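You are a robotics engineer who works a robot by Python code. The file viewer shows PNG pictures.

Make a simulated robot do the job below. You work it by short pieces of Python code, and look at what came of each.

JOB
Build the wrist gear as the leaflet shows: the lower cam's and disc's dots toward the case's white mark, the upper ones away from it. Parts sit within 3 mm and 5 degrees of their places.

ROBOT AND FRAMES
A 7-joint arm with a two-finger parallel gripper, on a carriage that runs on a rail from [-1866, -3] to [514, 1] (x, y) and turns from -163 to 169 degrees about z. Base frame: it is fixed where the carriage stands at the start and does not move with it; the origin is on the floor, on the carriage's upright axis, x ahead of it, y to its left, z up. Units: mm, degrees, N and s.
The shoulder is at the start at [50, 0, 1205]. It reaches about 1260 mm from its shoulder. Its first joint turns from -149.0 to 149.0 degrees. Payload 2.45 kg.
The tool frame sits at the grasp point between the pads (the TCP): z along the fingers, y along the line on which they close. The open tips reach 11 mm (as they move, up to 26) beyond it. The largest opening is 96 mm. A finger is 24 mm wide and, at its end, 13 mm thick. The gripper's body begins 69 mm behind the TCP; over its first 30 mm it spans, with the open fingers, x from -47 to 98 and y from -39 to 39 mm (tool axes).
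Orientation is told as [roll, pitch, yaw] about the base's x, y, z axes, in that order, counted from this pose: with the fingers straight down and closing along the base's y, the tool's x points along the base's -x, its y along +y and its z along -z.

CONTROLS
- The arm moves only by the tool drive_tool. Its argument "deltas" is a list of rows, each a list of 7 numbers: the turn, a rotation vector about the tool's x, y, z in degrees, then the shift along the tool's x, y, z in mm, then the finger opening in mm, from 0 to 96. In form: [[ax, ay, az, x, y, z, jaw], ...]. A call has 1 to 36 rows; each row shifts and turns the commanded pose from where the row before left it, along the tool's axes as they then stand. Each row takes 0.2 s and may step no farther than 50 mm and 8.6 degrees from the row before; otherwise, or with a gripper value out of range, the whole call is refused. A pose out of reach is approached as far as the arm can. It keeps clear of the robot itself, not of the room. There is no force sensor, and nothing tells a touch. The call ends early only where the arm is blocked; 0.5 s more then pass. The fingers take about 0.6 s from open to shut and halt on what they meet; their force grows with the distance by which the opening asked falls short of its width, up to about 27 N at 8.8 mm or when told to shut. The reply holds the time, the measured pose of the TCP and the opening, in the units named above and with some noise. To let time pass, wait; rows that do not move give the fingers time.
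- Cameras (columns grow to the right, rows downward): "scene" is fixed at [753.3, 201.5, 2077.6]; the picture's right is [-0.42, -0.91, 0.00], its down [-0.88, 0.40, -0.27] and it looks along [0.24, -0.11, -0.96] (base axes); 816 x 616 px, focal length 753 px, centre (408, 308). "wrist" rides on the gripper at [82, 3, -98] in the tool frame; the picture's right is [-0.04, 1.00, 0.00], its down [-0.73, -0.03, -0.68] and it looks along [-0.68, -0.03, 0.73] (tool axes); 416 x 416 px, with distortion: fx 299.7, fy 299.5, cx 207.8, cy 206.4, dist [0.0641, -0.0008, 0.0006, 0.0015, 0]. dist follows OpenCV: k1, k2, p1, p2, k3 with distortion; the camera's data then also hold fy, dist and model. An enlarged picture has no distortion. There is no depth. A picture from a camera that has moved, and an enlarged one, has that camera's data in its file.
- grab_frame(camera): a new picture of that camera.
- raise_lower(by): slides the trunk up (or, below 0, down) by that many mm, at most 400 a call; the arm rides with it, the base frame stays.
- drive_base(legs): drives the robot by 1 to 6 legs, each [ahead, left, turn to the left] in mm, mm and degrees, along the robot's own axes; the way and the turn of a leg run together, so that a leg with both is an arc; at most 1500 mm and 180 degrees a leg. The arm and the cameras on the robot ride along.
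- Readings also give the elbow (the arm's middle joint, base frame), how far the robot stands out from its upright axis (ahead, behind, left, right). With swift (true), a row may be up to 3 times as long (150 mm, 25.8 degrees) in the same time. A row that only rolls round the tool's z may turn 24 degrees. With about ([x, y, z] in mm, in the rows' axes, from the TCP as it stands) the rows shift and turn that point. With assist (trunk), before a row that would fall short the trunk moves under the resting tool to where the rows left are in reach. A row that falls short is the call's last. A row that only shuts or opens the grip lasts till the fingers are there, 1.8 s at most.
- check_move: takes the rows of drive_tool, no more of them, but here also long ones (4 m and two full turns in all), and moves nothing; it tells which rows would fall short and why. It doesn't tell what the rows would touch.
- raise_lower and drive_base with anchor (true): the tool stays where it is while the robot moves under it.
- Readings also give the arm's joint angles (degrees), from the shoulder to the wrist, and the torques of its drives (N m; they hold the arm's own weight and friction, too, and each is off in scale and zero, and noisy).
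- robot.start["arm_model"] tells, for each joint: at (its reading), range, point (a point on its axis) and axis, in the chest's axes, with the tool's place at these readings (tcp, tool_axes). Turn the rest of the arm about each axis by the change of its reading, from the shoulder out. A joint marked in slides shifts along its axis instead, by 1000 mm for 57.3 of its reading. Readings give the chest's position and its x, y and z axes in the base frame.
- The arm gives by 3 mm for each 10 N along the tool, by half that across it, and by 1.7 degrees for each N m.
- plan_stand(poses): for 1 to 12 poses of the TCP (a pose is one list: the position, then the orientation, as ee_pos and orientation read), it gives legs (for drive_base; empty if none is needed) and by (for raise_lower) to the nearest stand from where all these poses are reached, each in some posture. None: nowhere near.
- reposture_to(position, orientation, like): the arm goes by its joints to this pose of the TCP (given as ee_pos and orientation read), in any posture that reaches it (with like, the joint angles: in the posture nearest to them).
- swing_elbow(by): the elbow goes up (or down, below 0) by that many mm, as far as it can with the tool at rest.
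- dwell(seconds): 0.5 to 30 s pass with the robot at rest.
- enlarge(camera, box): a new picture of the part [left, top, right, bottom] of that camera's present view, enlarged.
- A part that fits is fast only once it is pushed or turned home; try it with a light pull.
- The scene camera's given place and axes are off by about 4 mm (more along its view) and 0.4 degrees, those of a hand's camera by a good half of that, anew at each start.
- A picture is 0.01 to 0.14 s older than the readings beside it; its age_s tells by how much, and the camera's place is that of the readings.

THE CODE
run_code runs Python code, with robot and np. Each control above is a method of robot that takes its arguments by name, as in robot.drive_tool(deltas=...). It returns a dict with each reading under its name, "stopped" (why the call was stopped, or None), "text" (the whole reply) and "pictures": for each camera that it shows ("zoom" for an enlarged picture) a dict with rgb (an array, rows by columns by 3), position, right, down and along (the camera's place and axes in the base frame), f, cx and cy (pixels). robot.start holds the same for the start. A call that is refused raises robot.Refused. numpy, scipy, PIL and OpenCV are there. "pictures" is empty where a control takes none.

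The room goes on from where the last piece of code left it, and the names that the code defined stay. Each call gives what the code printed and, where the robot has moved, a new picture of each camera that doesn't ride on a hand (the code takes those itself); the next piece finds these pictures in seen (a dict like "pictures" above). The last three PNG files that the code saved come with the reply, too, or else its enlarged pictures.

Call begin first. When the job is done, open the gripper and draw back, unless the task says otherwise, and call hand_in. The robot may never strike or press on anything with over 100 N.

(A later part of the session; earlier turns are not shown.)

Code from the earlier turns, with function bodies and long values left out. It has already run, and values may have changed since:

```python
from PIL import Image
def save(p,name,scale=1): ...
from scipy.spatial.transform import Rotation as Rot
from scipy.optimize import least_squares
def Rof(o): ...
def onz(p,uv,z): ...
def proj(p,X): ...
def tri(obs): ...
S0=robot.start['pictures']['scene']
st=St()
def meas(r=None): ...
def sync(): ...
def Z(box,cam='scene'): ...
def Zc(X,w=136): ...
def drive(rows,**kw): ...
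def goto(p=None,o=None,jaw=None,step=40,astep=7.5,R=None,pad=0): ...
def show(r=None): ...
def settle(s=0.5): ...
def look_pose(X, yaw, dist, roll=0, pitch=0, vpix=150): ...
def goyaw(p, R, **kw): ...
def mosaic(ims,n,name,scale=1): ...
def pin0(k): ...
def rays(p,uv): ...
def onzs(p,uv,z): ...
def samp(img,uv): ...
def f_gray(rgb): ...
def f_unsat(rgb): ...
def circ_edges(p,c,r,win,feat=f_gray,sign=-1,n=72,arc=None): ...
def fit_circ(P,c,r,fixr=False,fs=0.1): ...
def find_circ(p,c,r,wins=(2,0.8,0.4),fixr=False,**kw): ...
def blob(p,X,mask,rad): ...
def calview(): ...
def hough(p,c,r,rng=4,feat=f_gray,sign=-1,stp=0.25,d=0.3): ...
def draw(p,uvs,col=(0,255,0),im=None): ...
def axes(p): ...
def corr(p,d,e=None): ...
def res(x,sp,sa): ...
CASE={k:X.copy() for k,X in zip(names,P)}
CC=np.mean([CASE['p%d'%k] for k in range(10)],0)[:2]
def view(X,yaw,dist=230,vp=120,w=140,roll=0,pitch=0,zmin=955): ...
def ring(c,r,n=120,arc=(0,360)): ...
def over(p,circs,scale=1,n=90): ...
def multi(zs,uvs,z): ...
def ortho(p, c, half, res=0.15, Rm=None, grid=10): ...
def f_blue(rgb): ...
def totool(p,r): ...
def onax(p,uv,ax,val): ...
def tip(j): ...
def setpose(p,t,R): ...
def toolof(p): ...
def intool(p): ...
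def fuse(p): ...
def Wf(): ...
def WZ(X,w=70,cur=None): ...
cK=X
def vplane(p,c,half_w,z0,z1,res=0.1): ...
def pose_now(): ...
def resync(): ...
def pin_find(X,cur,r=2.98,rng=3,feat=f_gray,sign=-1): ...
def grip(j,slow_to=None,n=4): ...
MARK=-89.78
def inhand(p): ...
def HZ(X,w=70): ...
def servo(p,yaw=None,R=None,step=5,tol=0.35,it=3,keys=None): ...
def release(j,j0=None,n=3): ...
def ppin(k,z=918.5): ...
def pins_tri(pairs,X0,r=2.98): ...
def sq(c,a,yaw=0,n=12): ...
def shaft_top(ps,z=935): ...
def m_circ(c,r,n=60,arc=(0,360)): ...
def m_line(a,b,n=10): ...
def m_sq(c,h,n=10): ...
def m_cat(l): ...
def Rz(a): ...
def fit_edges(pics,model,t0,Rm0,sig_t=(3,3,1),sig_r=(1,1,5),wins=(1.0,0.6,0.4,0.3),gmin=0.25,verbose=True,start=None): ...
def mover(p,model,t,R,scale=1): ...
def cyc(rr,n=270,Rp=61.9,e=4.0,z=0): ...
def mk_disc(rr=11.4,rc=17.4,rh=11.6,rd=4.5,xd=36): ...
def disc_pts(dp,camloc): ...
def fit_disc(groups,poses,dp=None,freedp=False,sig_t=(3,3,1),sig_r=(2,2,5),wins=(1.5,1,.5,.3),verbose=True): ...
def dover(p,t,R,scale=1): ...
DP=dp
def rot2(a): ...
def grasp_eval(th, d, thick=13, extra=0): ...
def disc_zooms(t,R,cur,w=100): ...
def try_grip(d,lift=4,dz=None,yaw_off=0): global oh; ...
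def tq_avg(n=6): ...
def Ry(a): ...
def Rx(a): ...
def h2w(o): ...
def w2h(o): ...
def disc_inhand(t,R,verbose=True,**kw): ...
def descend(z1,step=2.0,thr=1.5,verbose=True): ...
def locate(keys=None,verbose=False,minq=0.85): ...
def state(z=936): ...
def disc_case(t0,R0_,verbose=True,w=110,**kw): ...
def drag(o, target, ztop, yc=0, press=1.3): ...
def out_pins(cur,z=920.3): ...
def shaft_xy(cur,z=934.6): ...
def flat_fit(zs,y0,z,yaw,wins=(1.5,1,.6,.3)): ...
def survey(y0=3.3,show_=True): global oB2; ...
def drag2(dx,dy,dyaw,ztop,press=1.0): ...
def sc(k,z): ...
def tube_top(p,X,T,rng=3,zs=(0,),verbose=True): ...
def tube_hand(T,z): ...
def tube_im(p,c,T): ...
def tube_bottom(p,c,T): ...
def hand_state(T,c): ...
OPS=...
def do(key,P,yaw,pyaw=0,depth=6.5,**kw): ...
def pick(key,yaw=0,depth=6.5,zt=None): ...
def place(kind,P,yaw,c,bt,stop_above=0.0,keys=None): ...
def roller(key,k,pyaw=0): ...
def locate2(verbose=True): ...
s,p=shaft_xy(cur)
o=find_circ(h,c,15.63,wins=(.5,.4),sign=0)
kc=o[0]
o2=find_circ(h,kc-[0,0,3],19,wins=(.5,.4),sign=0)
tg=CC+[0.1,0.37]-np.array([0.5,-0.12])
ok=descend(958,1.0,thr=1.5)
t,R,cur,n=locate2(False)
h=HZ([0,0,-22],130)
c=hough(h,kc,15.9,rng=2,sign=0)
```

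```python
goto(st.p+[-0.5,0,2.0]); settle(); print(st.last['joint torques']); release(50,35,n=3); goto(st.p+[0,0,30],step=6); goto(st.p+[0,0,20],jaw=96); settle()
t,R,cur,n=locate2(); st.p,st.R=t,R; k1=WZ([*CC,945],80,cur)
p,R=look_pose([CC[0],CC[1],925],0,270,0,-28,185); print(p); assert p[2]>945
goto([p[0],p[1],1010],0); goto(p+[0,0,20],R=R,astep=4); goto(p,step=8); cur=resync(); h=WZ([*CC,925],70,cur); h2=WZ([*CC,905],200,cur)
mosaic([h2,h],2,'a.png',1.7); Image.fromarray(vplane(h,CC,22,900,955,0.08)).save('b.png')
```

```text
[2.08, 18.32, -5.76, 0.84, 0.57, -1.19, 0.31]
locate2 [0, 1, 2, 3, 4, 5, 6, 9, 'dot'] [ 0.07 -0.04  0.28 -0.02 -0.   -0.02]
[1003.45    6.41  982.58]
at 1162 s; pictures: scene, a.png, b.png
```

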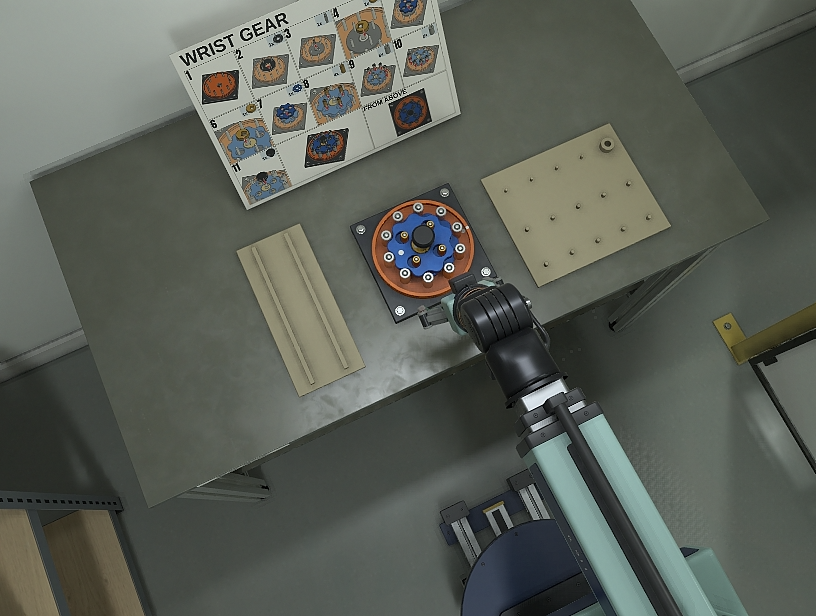

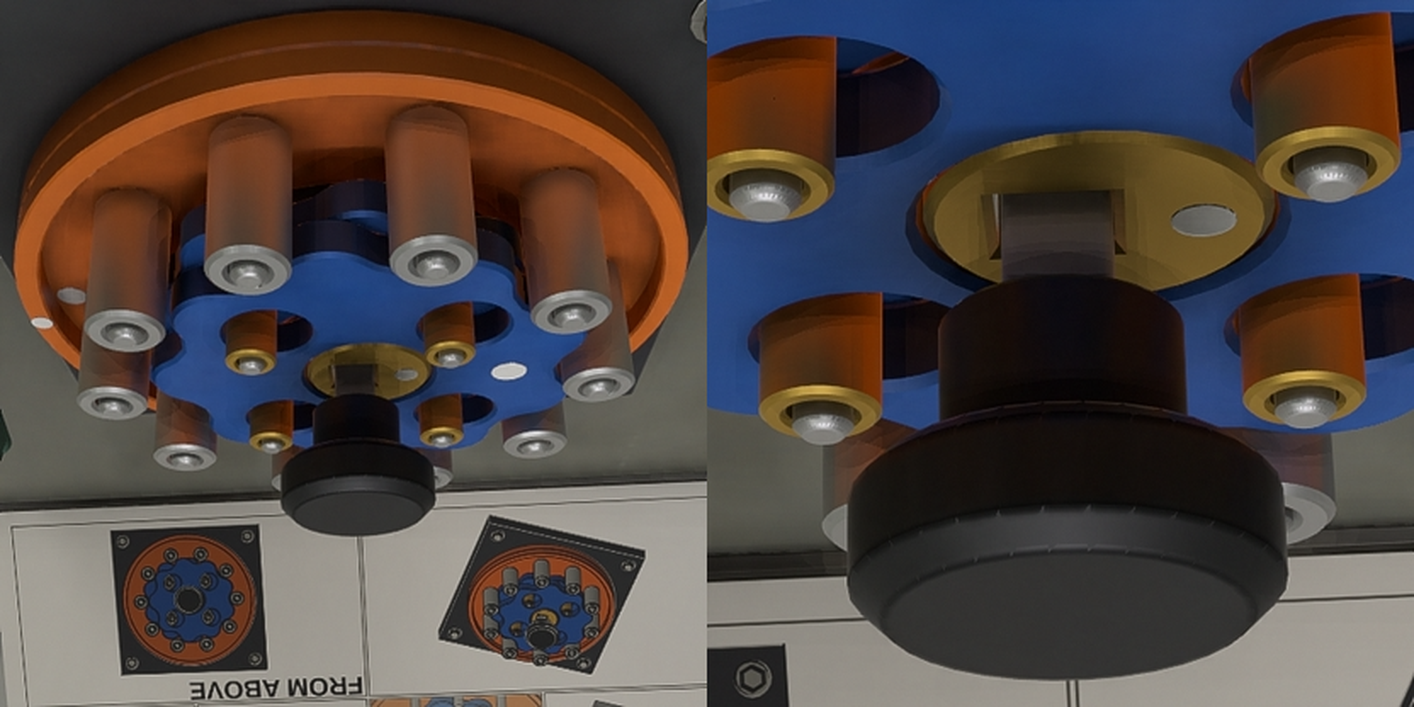

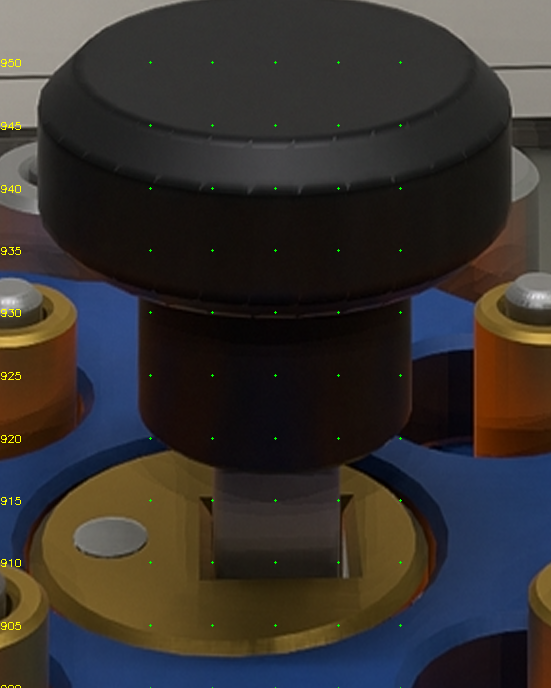

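```python
goto(st.p+[0,0,35]); goto([1090,0,1020],0,astep=4)
FV=[]
for yaw in (0,115,-115):
    p,R=look_pose([*CC,915],yaw,235,0,0,135); goyaw(p,R); settle(); t,R,cur,n=locate2(); st.p,st.R=t,R
    d={'cur':cur}
    for k in range(10): d['R%d'%k]=WZ([*CASE['p%d'%k][:2],917.5],70,cur)
    for k in range(4): d['B%d'%k]=WZ([*OPS[k][:2],919.4],70,cur)
    d['K']=WZ([*CC,948],80,cur); d['zs']=[WZ([CC[0]+a,CC[1]+b,908],110,cur) for a,b in((28,28),(28,-28),(-28,28),(-28,-28))]; FV.append(d)
def tri_circ(key,X,r,rng=1.2,minq=0.6):
    ob=[]
    for d in FV:
        p=d[key]
        if p is None: continue
        c=hough(p,X,r,rng=rng,sign=0,stp=0.15); o=find_circ(p,c,r,wins=(.3,.25),sign=0,fixr=True)
        if o is not None and o[2]>minq: ob.append((p,proj(p,o[0])[0]))
    if len(ob)<2: print(key,'seen in',len(ob)); return
    Y,e=tri(ob); print(key,'off nominal',Y-X,'views',len(ob),'miss %.2f'%max(e))
for k in range(10): tri_circ('R%d'%k,np.array([*CASE['p%d'%k][:2],917.5]),7.97)
for k in range(4): tri_circ('B%d'%k,ppin(k,919.4),5.37)
tri_circ('K',np.array([*CC,948.4]),15.9,2)
ims=[]
for d in FV:
    o=flat_fit(d['zs'],3.7,911.3,MARK+180,wins=(.8,.5,.3)); cur=d['cur']
    lo=disc_pts(DP,Rz(MARK).T@(cur['position']-[*CC,901.3]))[0][:270]@Rz(MARK).T+[CC[0],CC[1]-4,901.3]
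    ims+= [over(p,[disc_pts(DP,o[1].T@(p['position']-o[0]))[0]@o[1].T+o[0],lo]) for p in d['zs']]
mosaic(ims,4,'a.png',1.15)
```

```text
locate2 [0, 1, 2, 3, 4, 5, 6, 7, 8, 9, 'dot'] [ 0.06 -0.28 -0.36 -0.08  0.02 -0.04]
locate2 [0, 1, 2, 3, 4, 5, 6, 7, 8, 9, 'dot'] [-0.59 -0.58 -0.3  -0.06  0.04 -0.  ]
locate2 [0, 1, 2, 3, 4, 5, 6, 7, 8, 9] [-0.57  0.28 -0.46  0.03  0.   -0.  ]
R0 off nominal [-0.35 -0.19 -0.05] views 3 miss 0.06
R1 off nominal [-0.11 -0.1   0.01] views 3 miss 0.06
R2 off nominal [0.17 0.46 0.03] views 3 miss 0.05
R3 off nominal [ 0.16 -0.27  0.03] views 3 miss 0.02
R4 off nominal [0.02 0.19 0.03] views 3 miss 0.03
R5 off nominal [0.08 0.32 0.01] views 3 miss 0.02
R6 off nominal [ 0.02 -0.05 -0.02] views 3 miss 0.02
R7 off nominal [-0.18 -0.29 -0.03] views 3 miss 0.03
R8 off nominal [ 0.19 -0.14 -0.08] views 3 miss 0.03
R9 off nominal [ 0.02 -0.11 -0.1 ] views 3 miss 0.03
B0 off nominal [-0.8  -0.37  0.08] views 3 miss 0.05
B1 off nominal [ 0.14 -0.19  0.13] views 3 miss 0.04
B2 off nominal [-0.17  0.15  0.12] views 2 miss 0.02
B3 off nominal [-0.3   0.07  0.05] views 2 miss 0.02
K off nominal [-0.17  0.36  1.49] views 3 miss 0.16
disc-CC [  0.2   4.  911.3] yaw-MARK -0.24
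disc-CC [  0.25   4.09 911.3 ] yaw-MARK -0.14
disc-CC [  0.23   4.06 911.3 ] yaw-MARK -0.09
at 1177 s; pictures: scene, a.png
```

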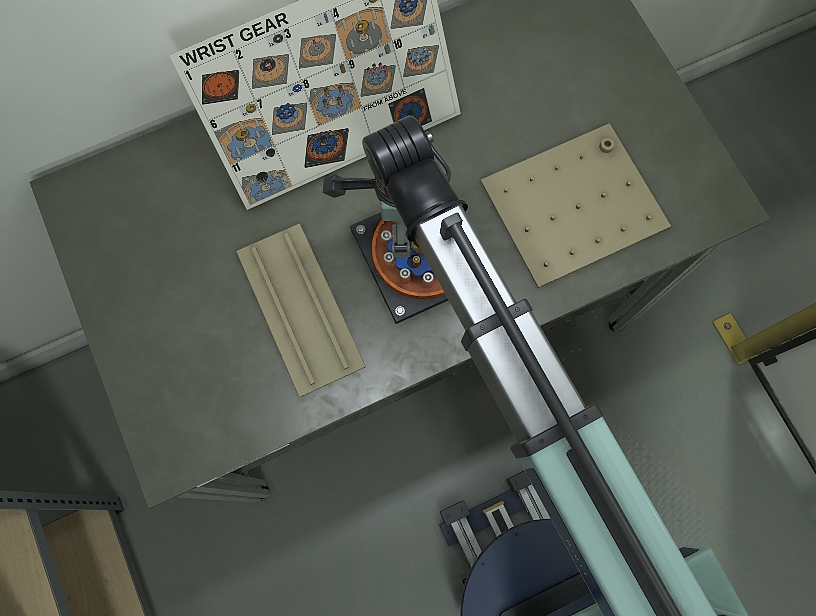

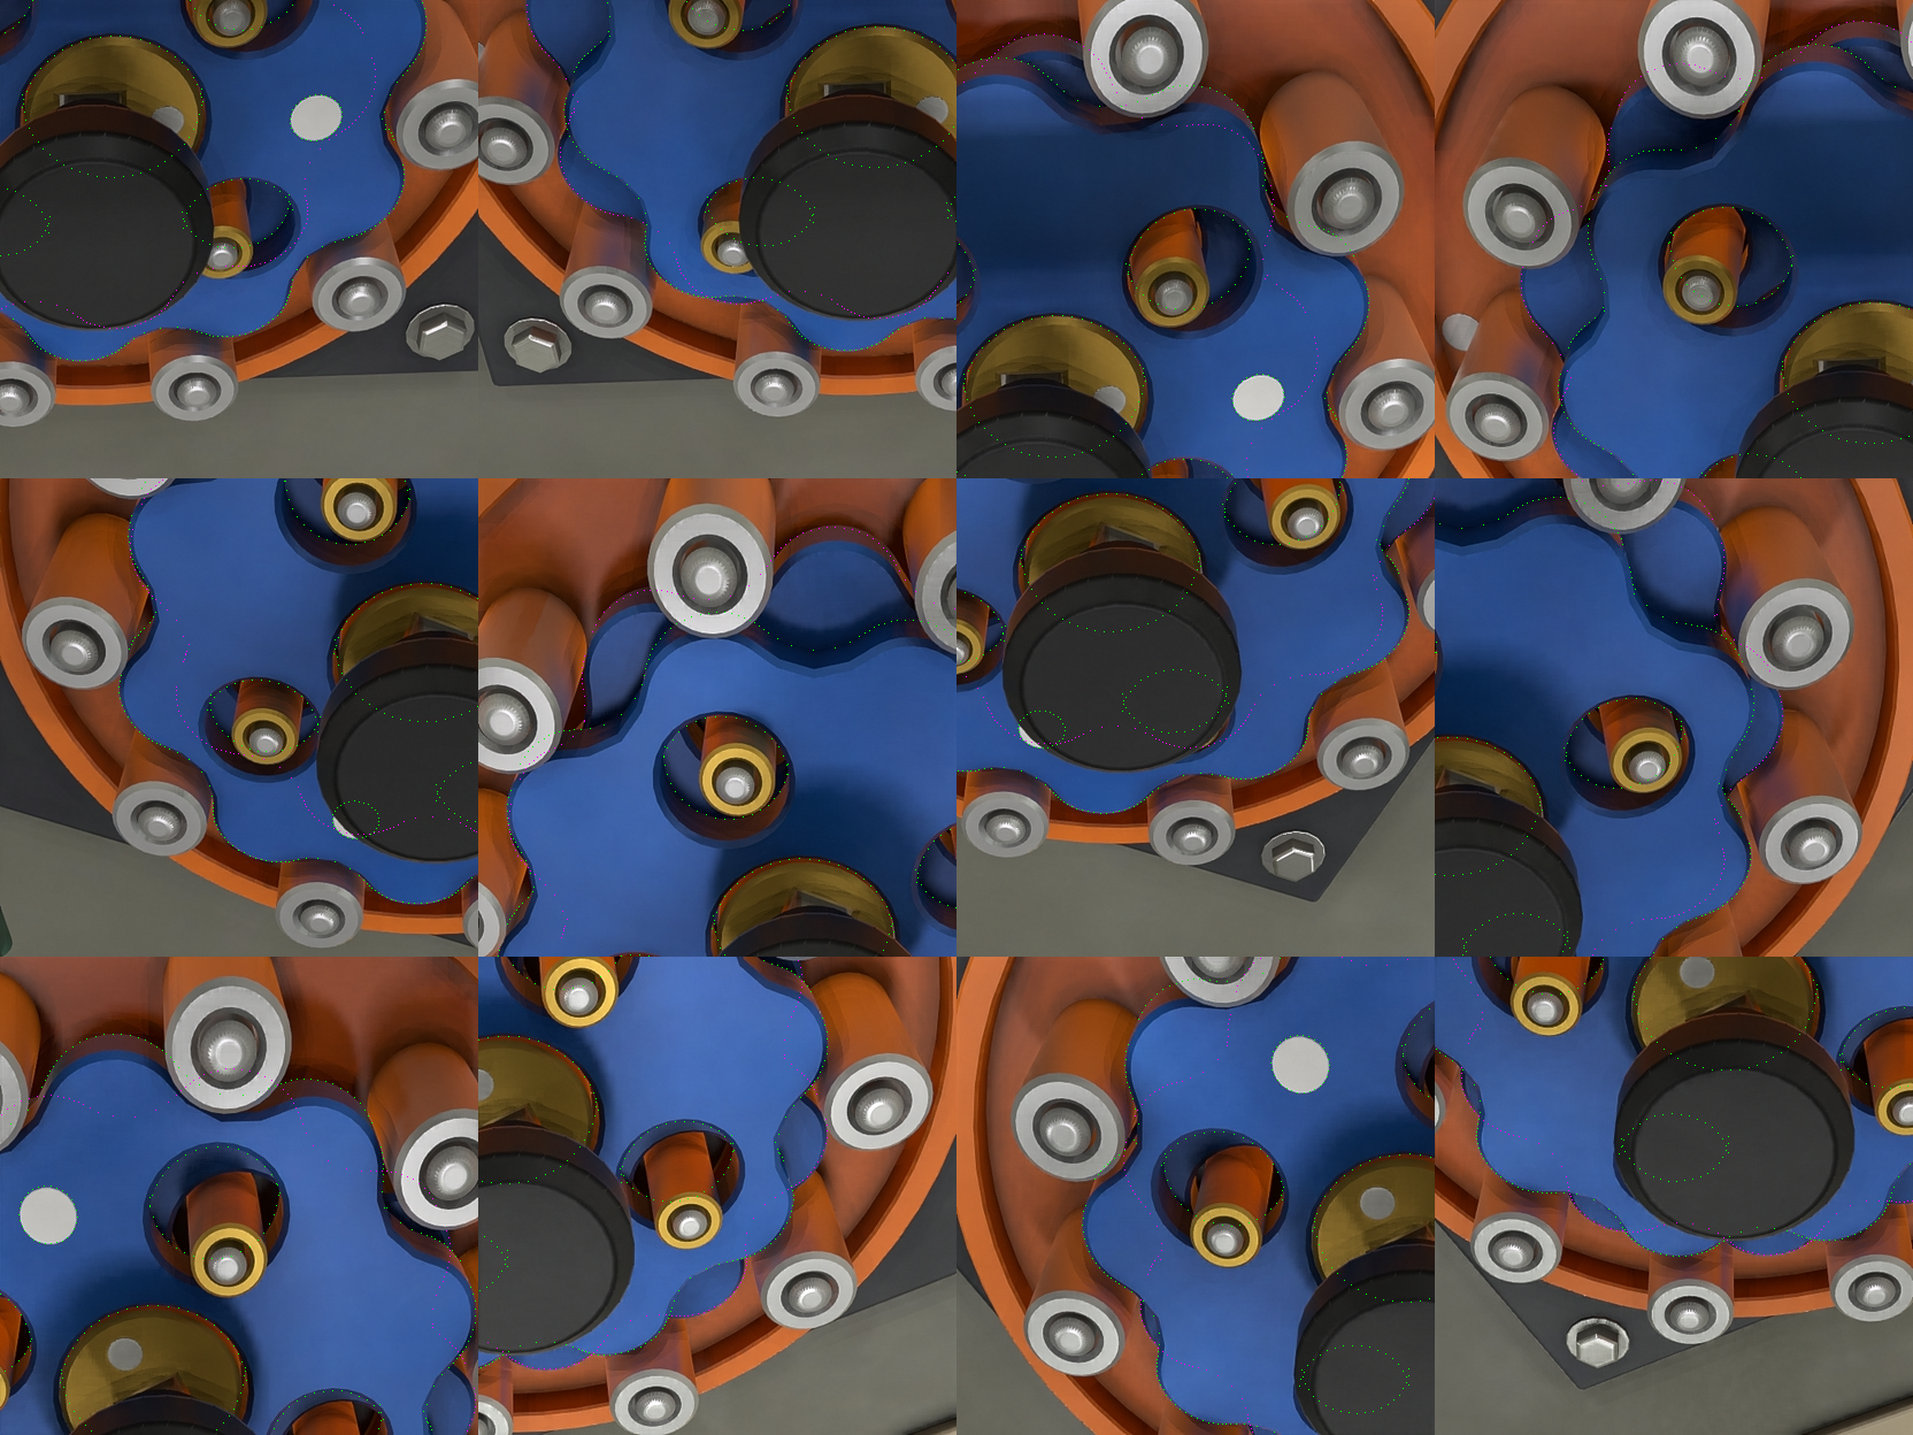

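```python
goto([st.p[0],st.p[1],1040]); goyaw(np.array([1190,70,1020.]),Rof([0,0,0])); cur=resync()
Xf=onz(S0,(326,147),890)+[-5,5,0]; print(Xf); h=WZ(Xf,125,cur)
mosaic([np.rot90(cur['rgb'],2),np.rot90(h['rgb'],2)],2,'a.png',2)
```

```text
[1372.84   76.96  890.  ]
at 1182 s; pictures: scene, a.png
```

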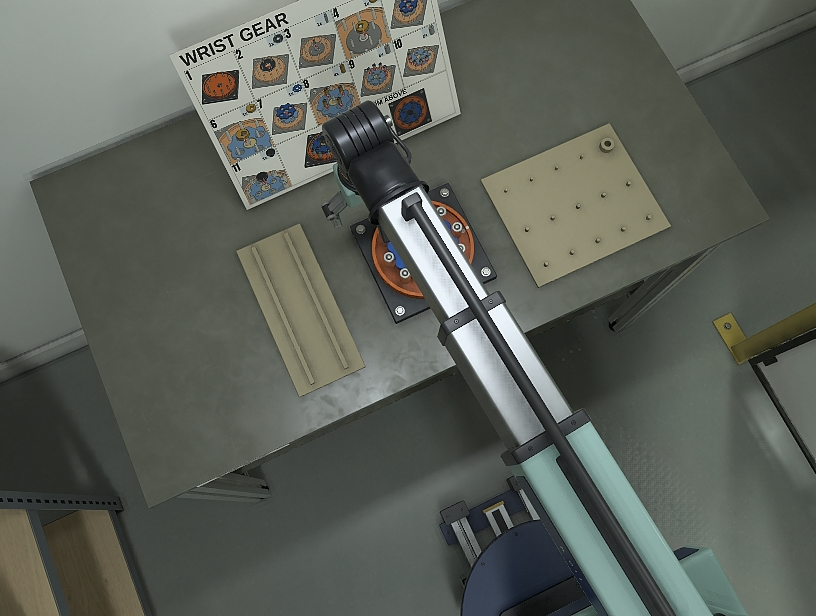

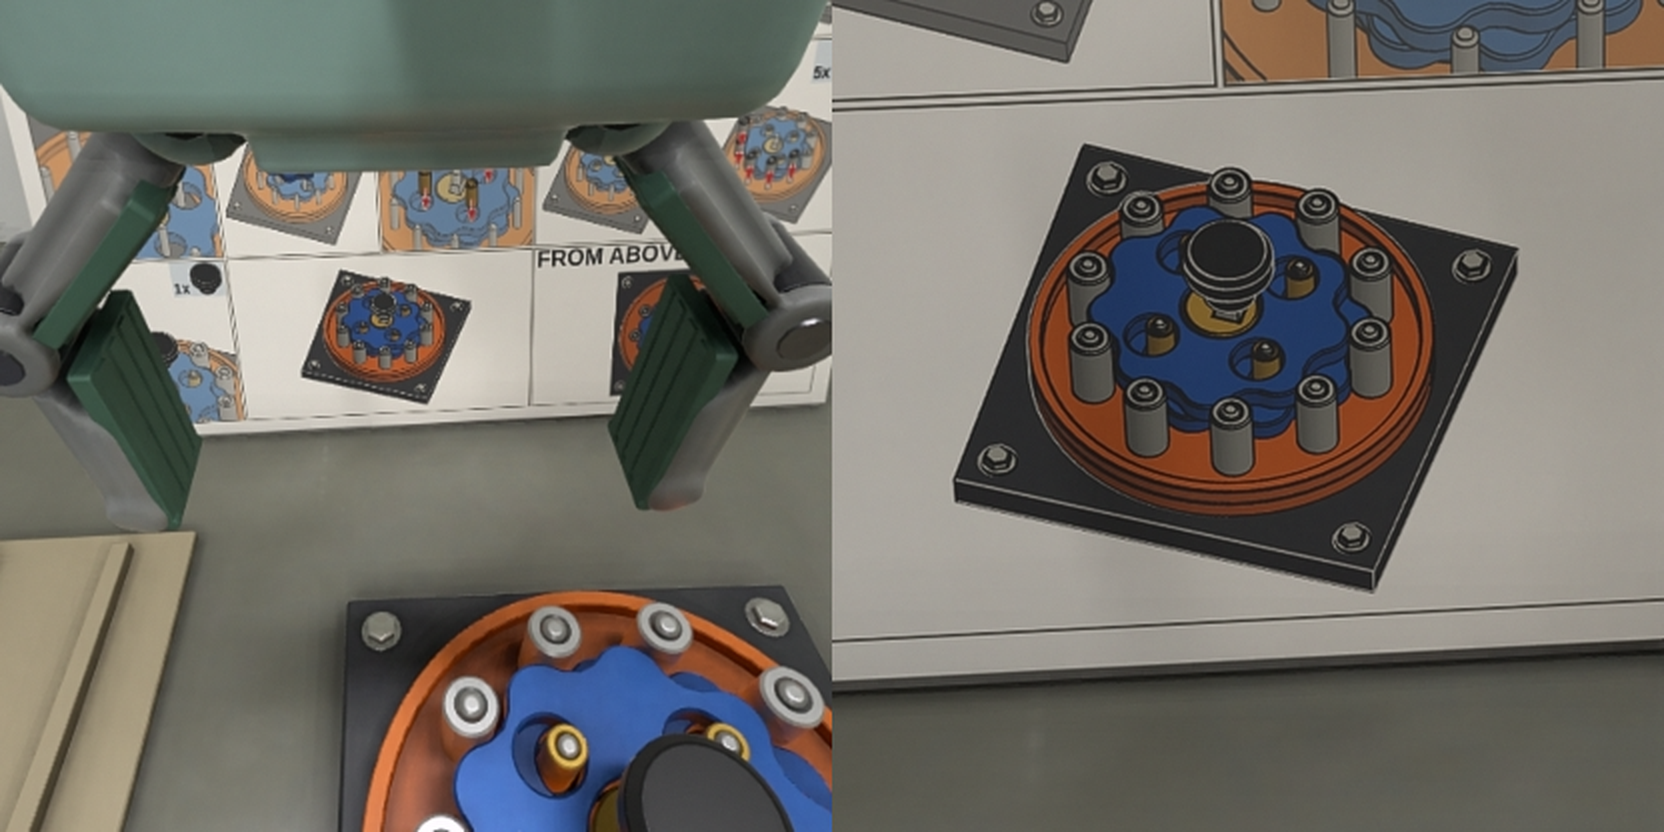

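```python
goto([1150,40,1100]); goto([1050,-480,1150],0,jaw=96); settle(2.0); show()
a=Zc([*CC,900],160); save(a,'a.png')
now=robot.grab_frame(camera='scene')['pictures']['scene']
Image.fromarray(np.hstack([S0['rgb'],now['rgb']])).save('b.png')
```

```text
t 1188.9 pos [1049.7, -479.0, 1152.5] ori [-0.3, 0.0, 0.1] open 95.7 | cmd [1050. -480. 1150.] [0. 0. 0.]
at 1189 s; pictures: scene, a.png, b.png
```

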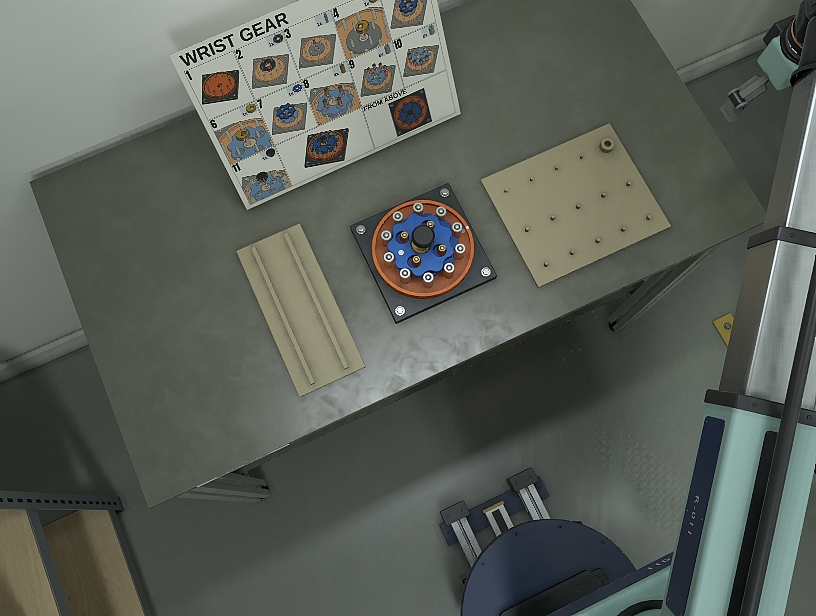

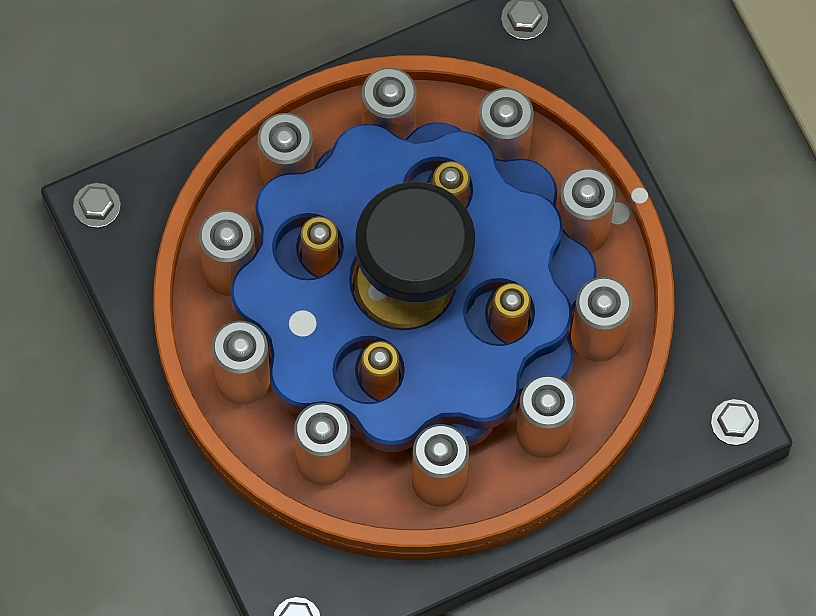

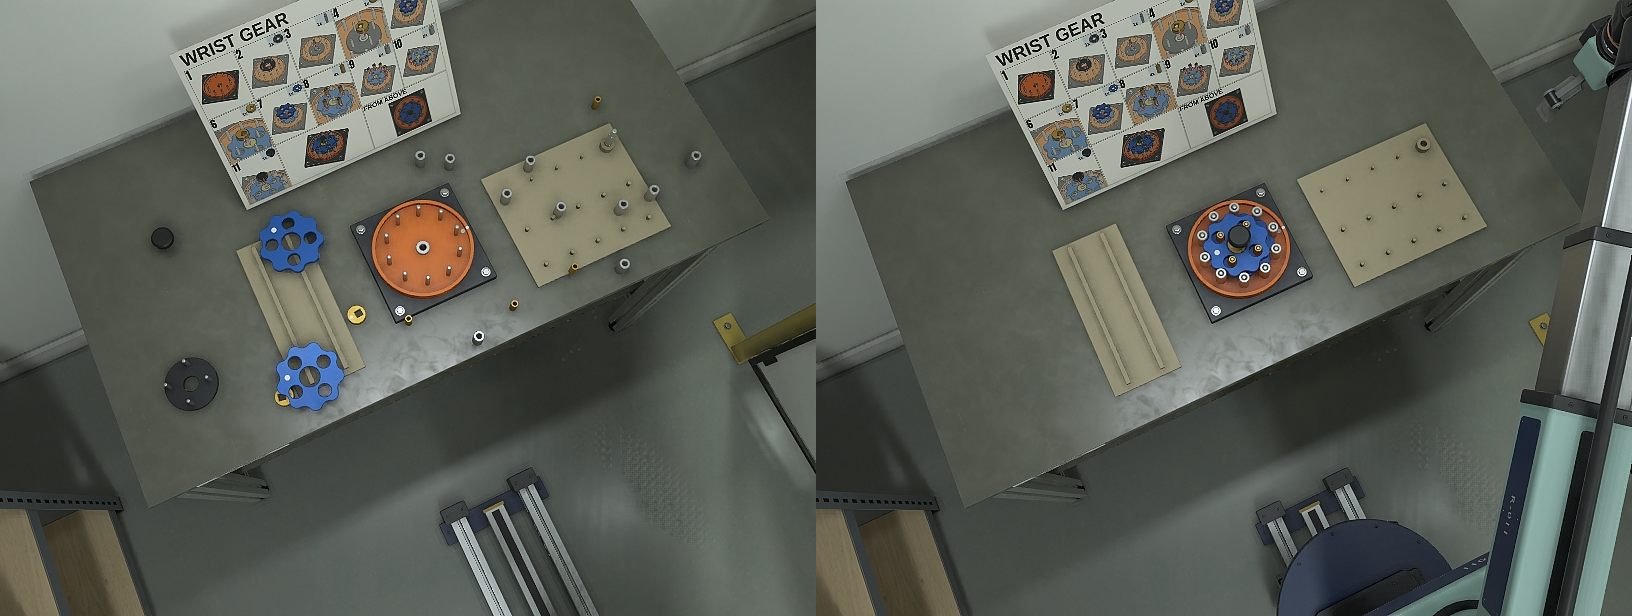

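Request:
hand_in()

```text
Handed in.
```

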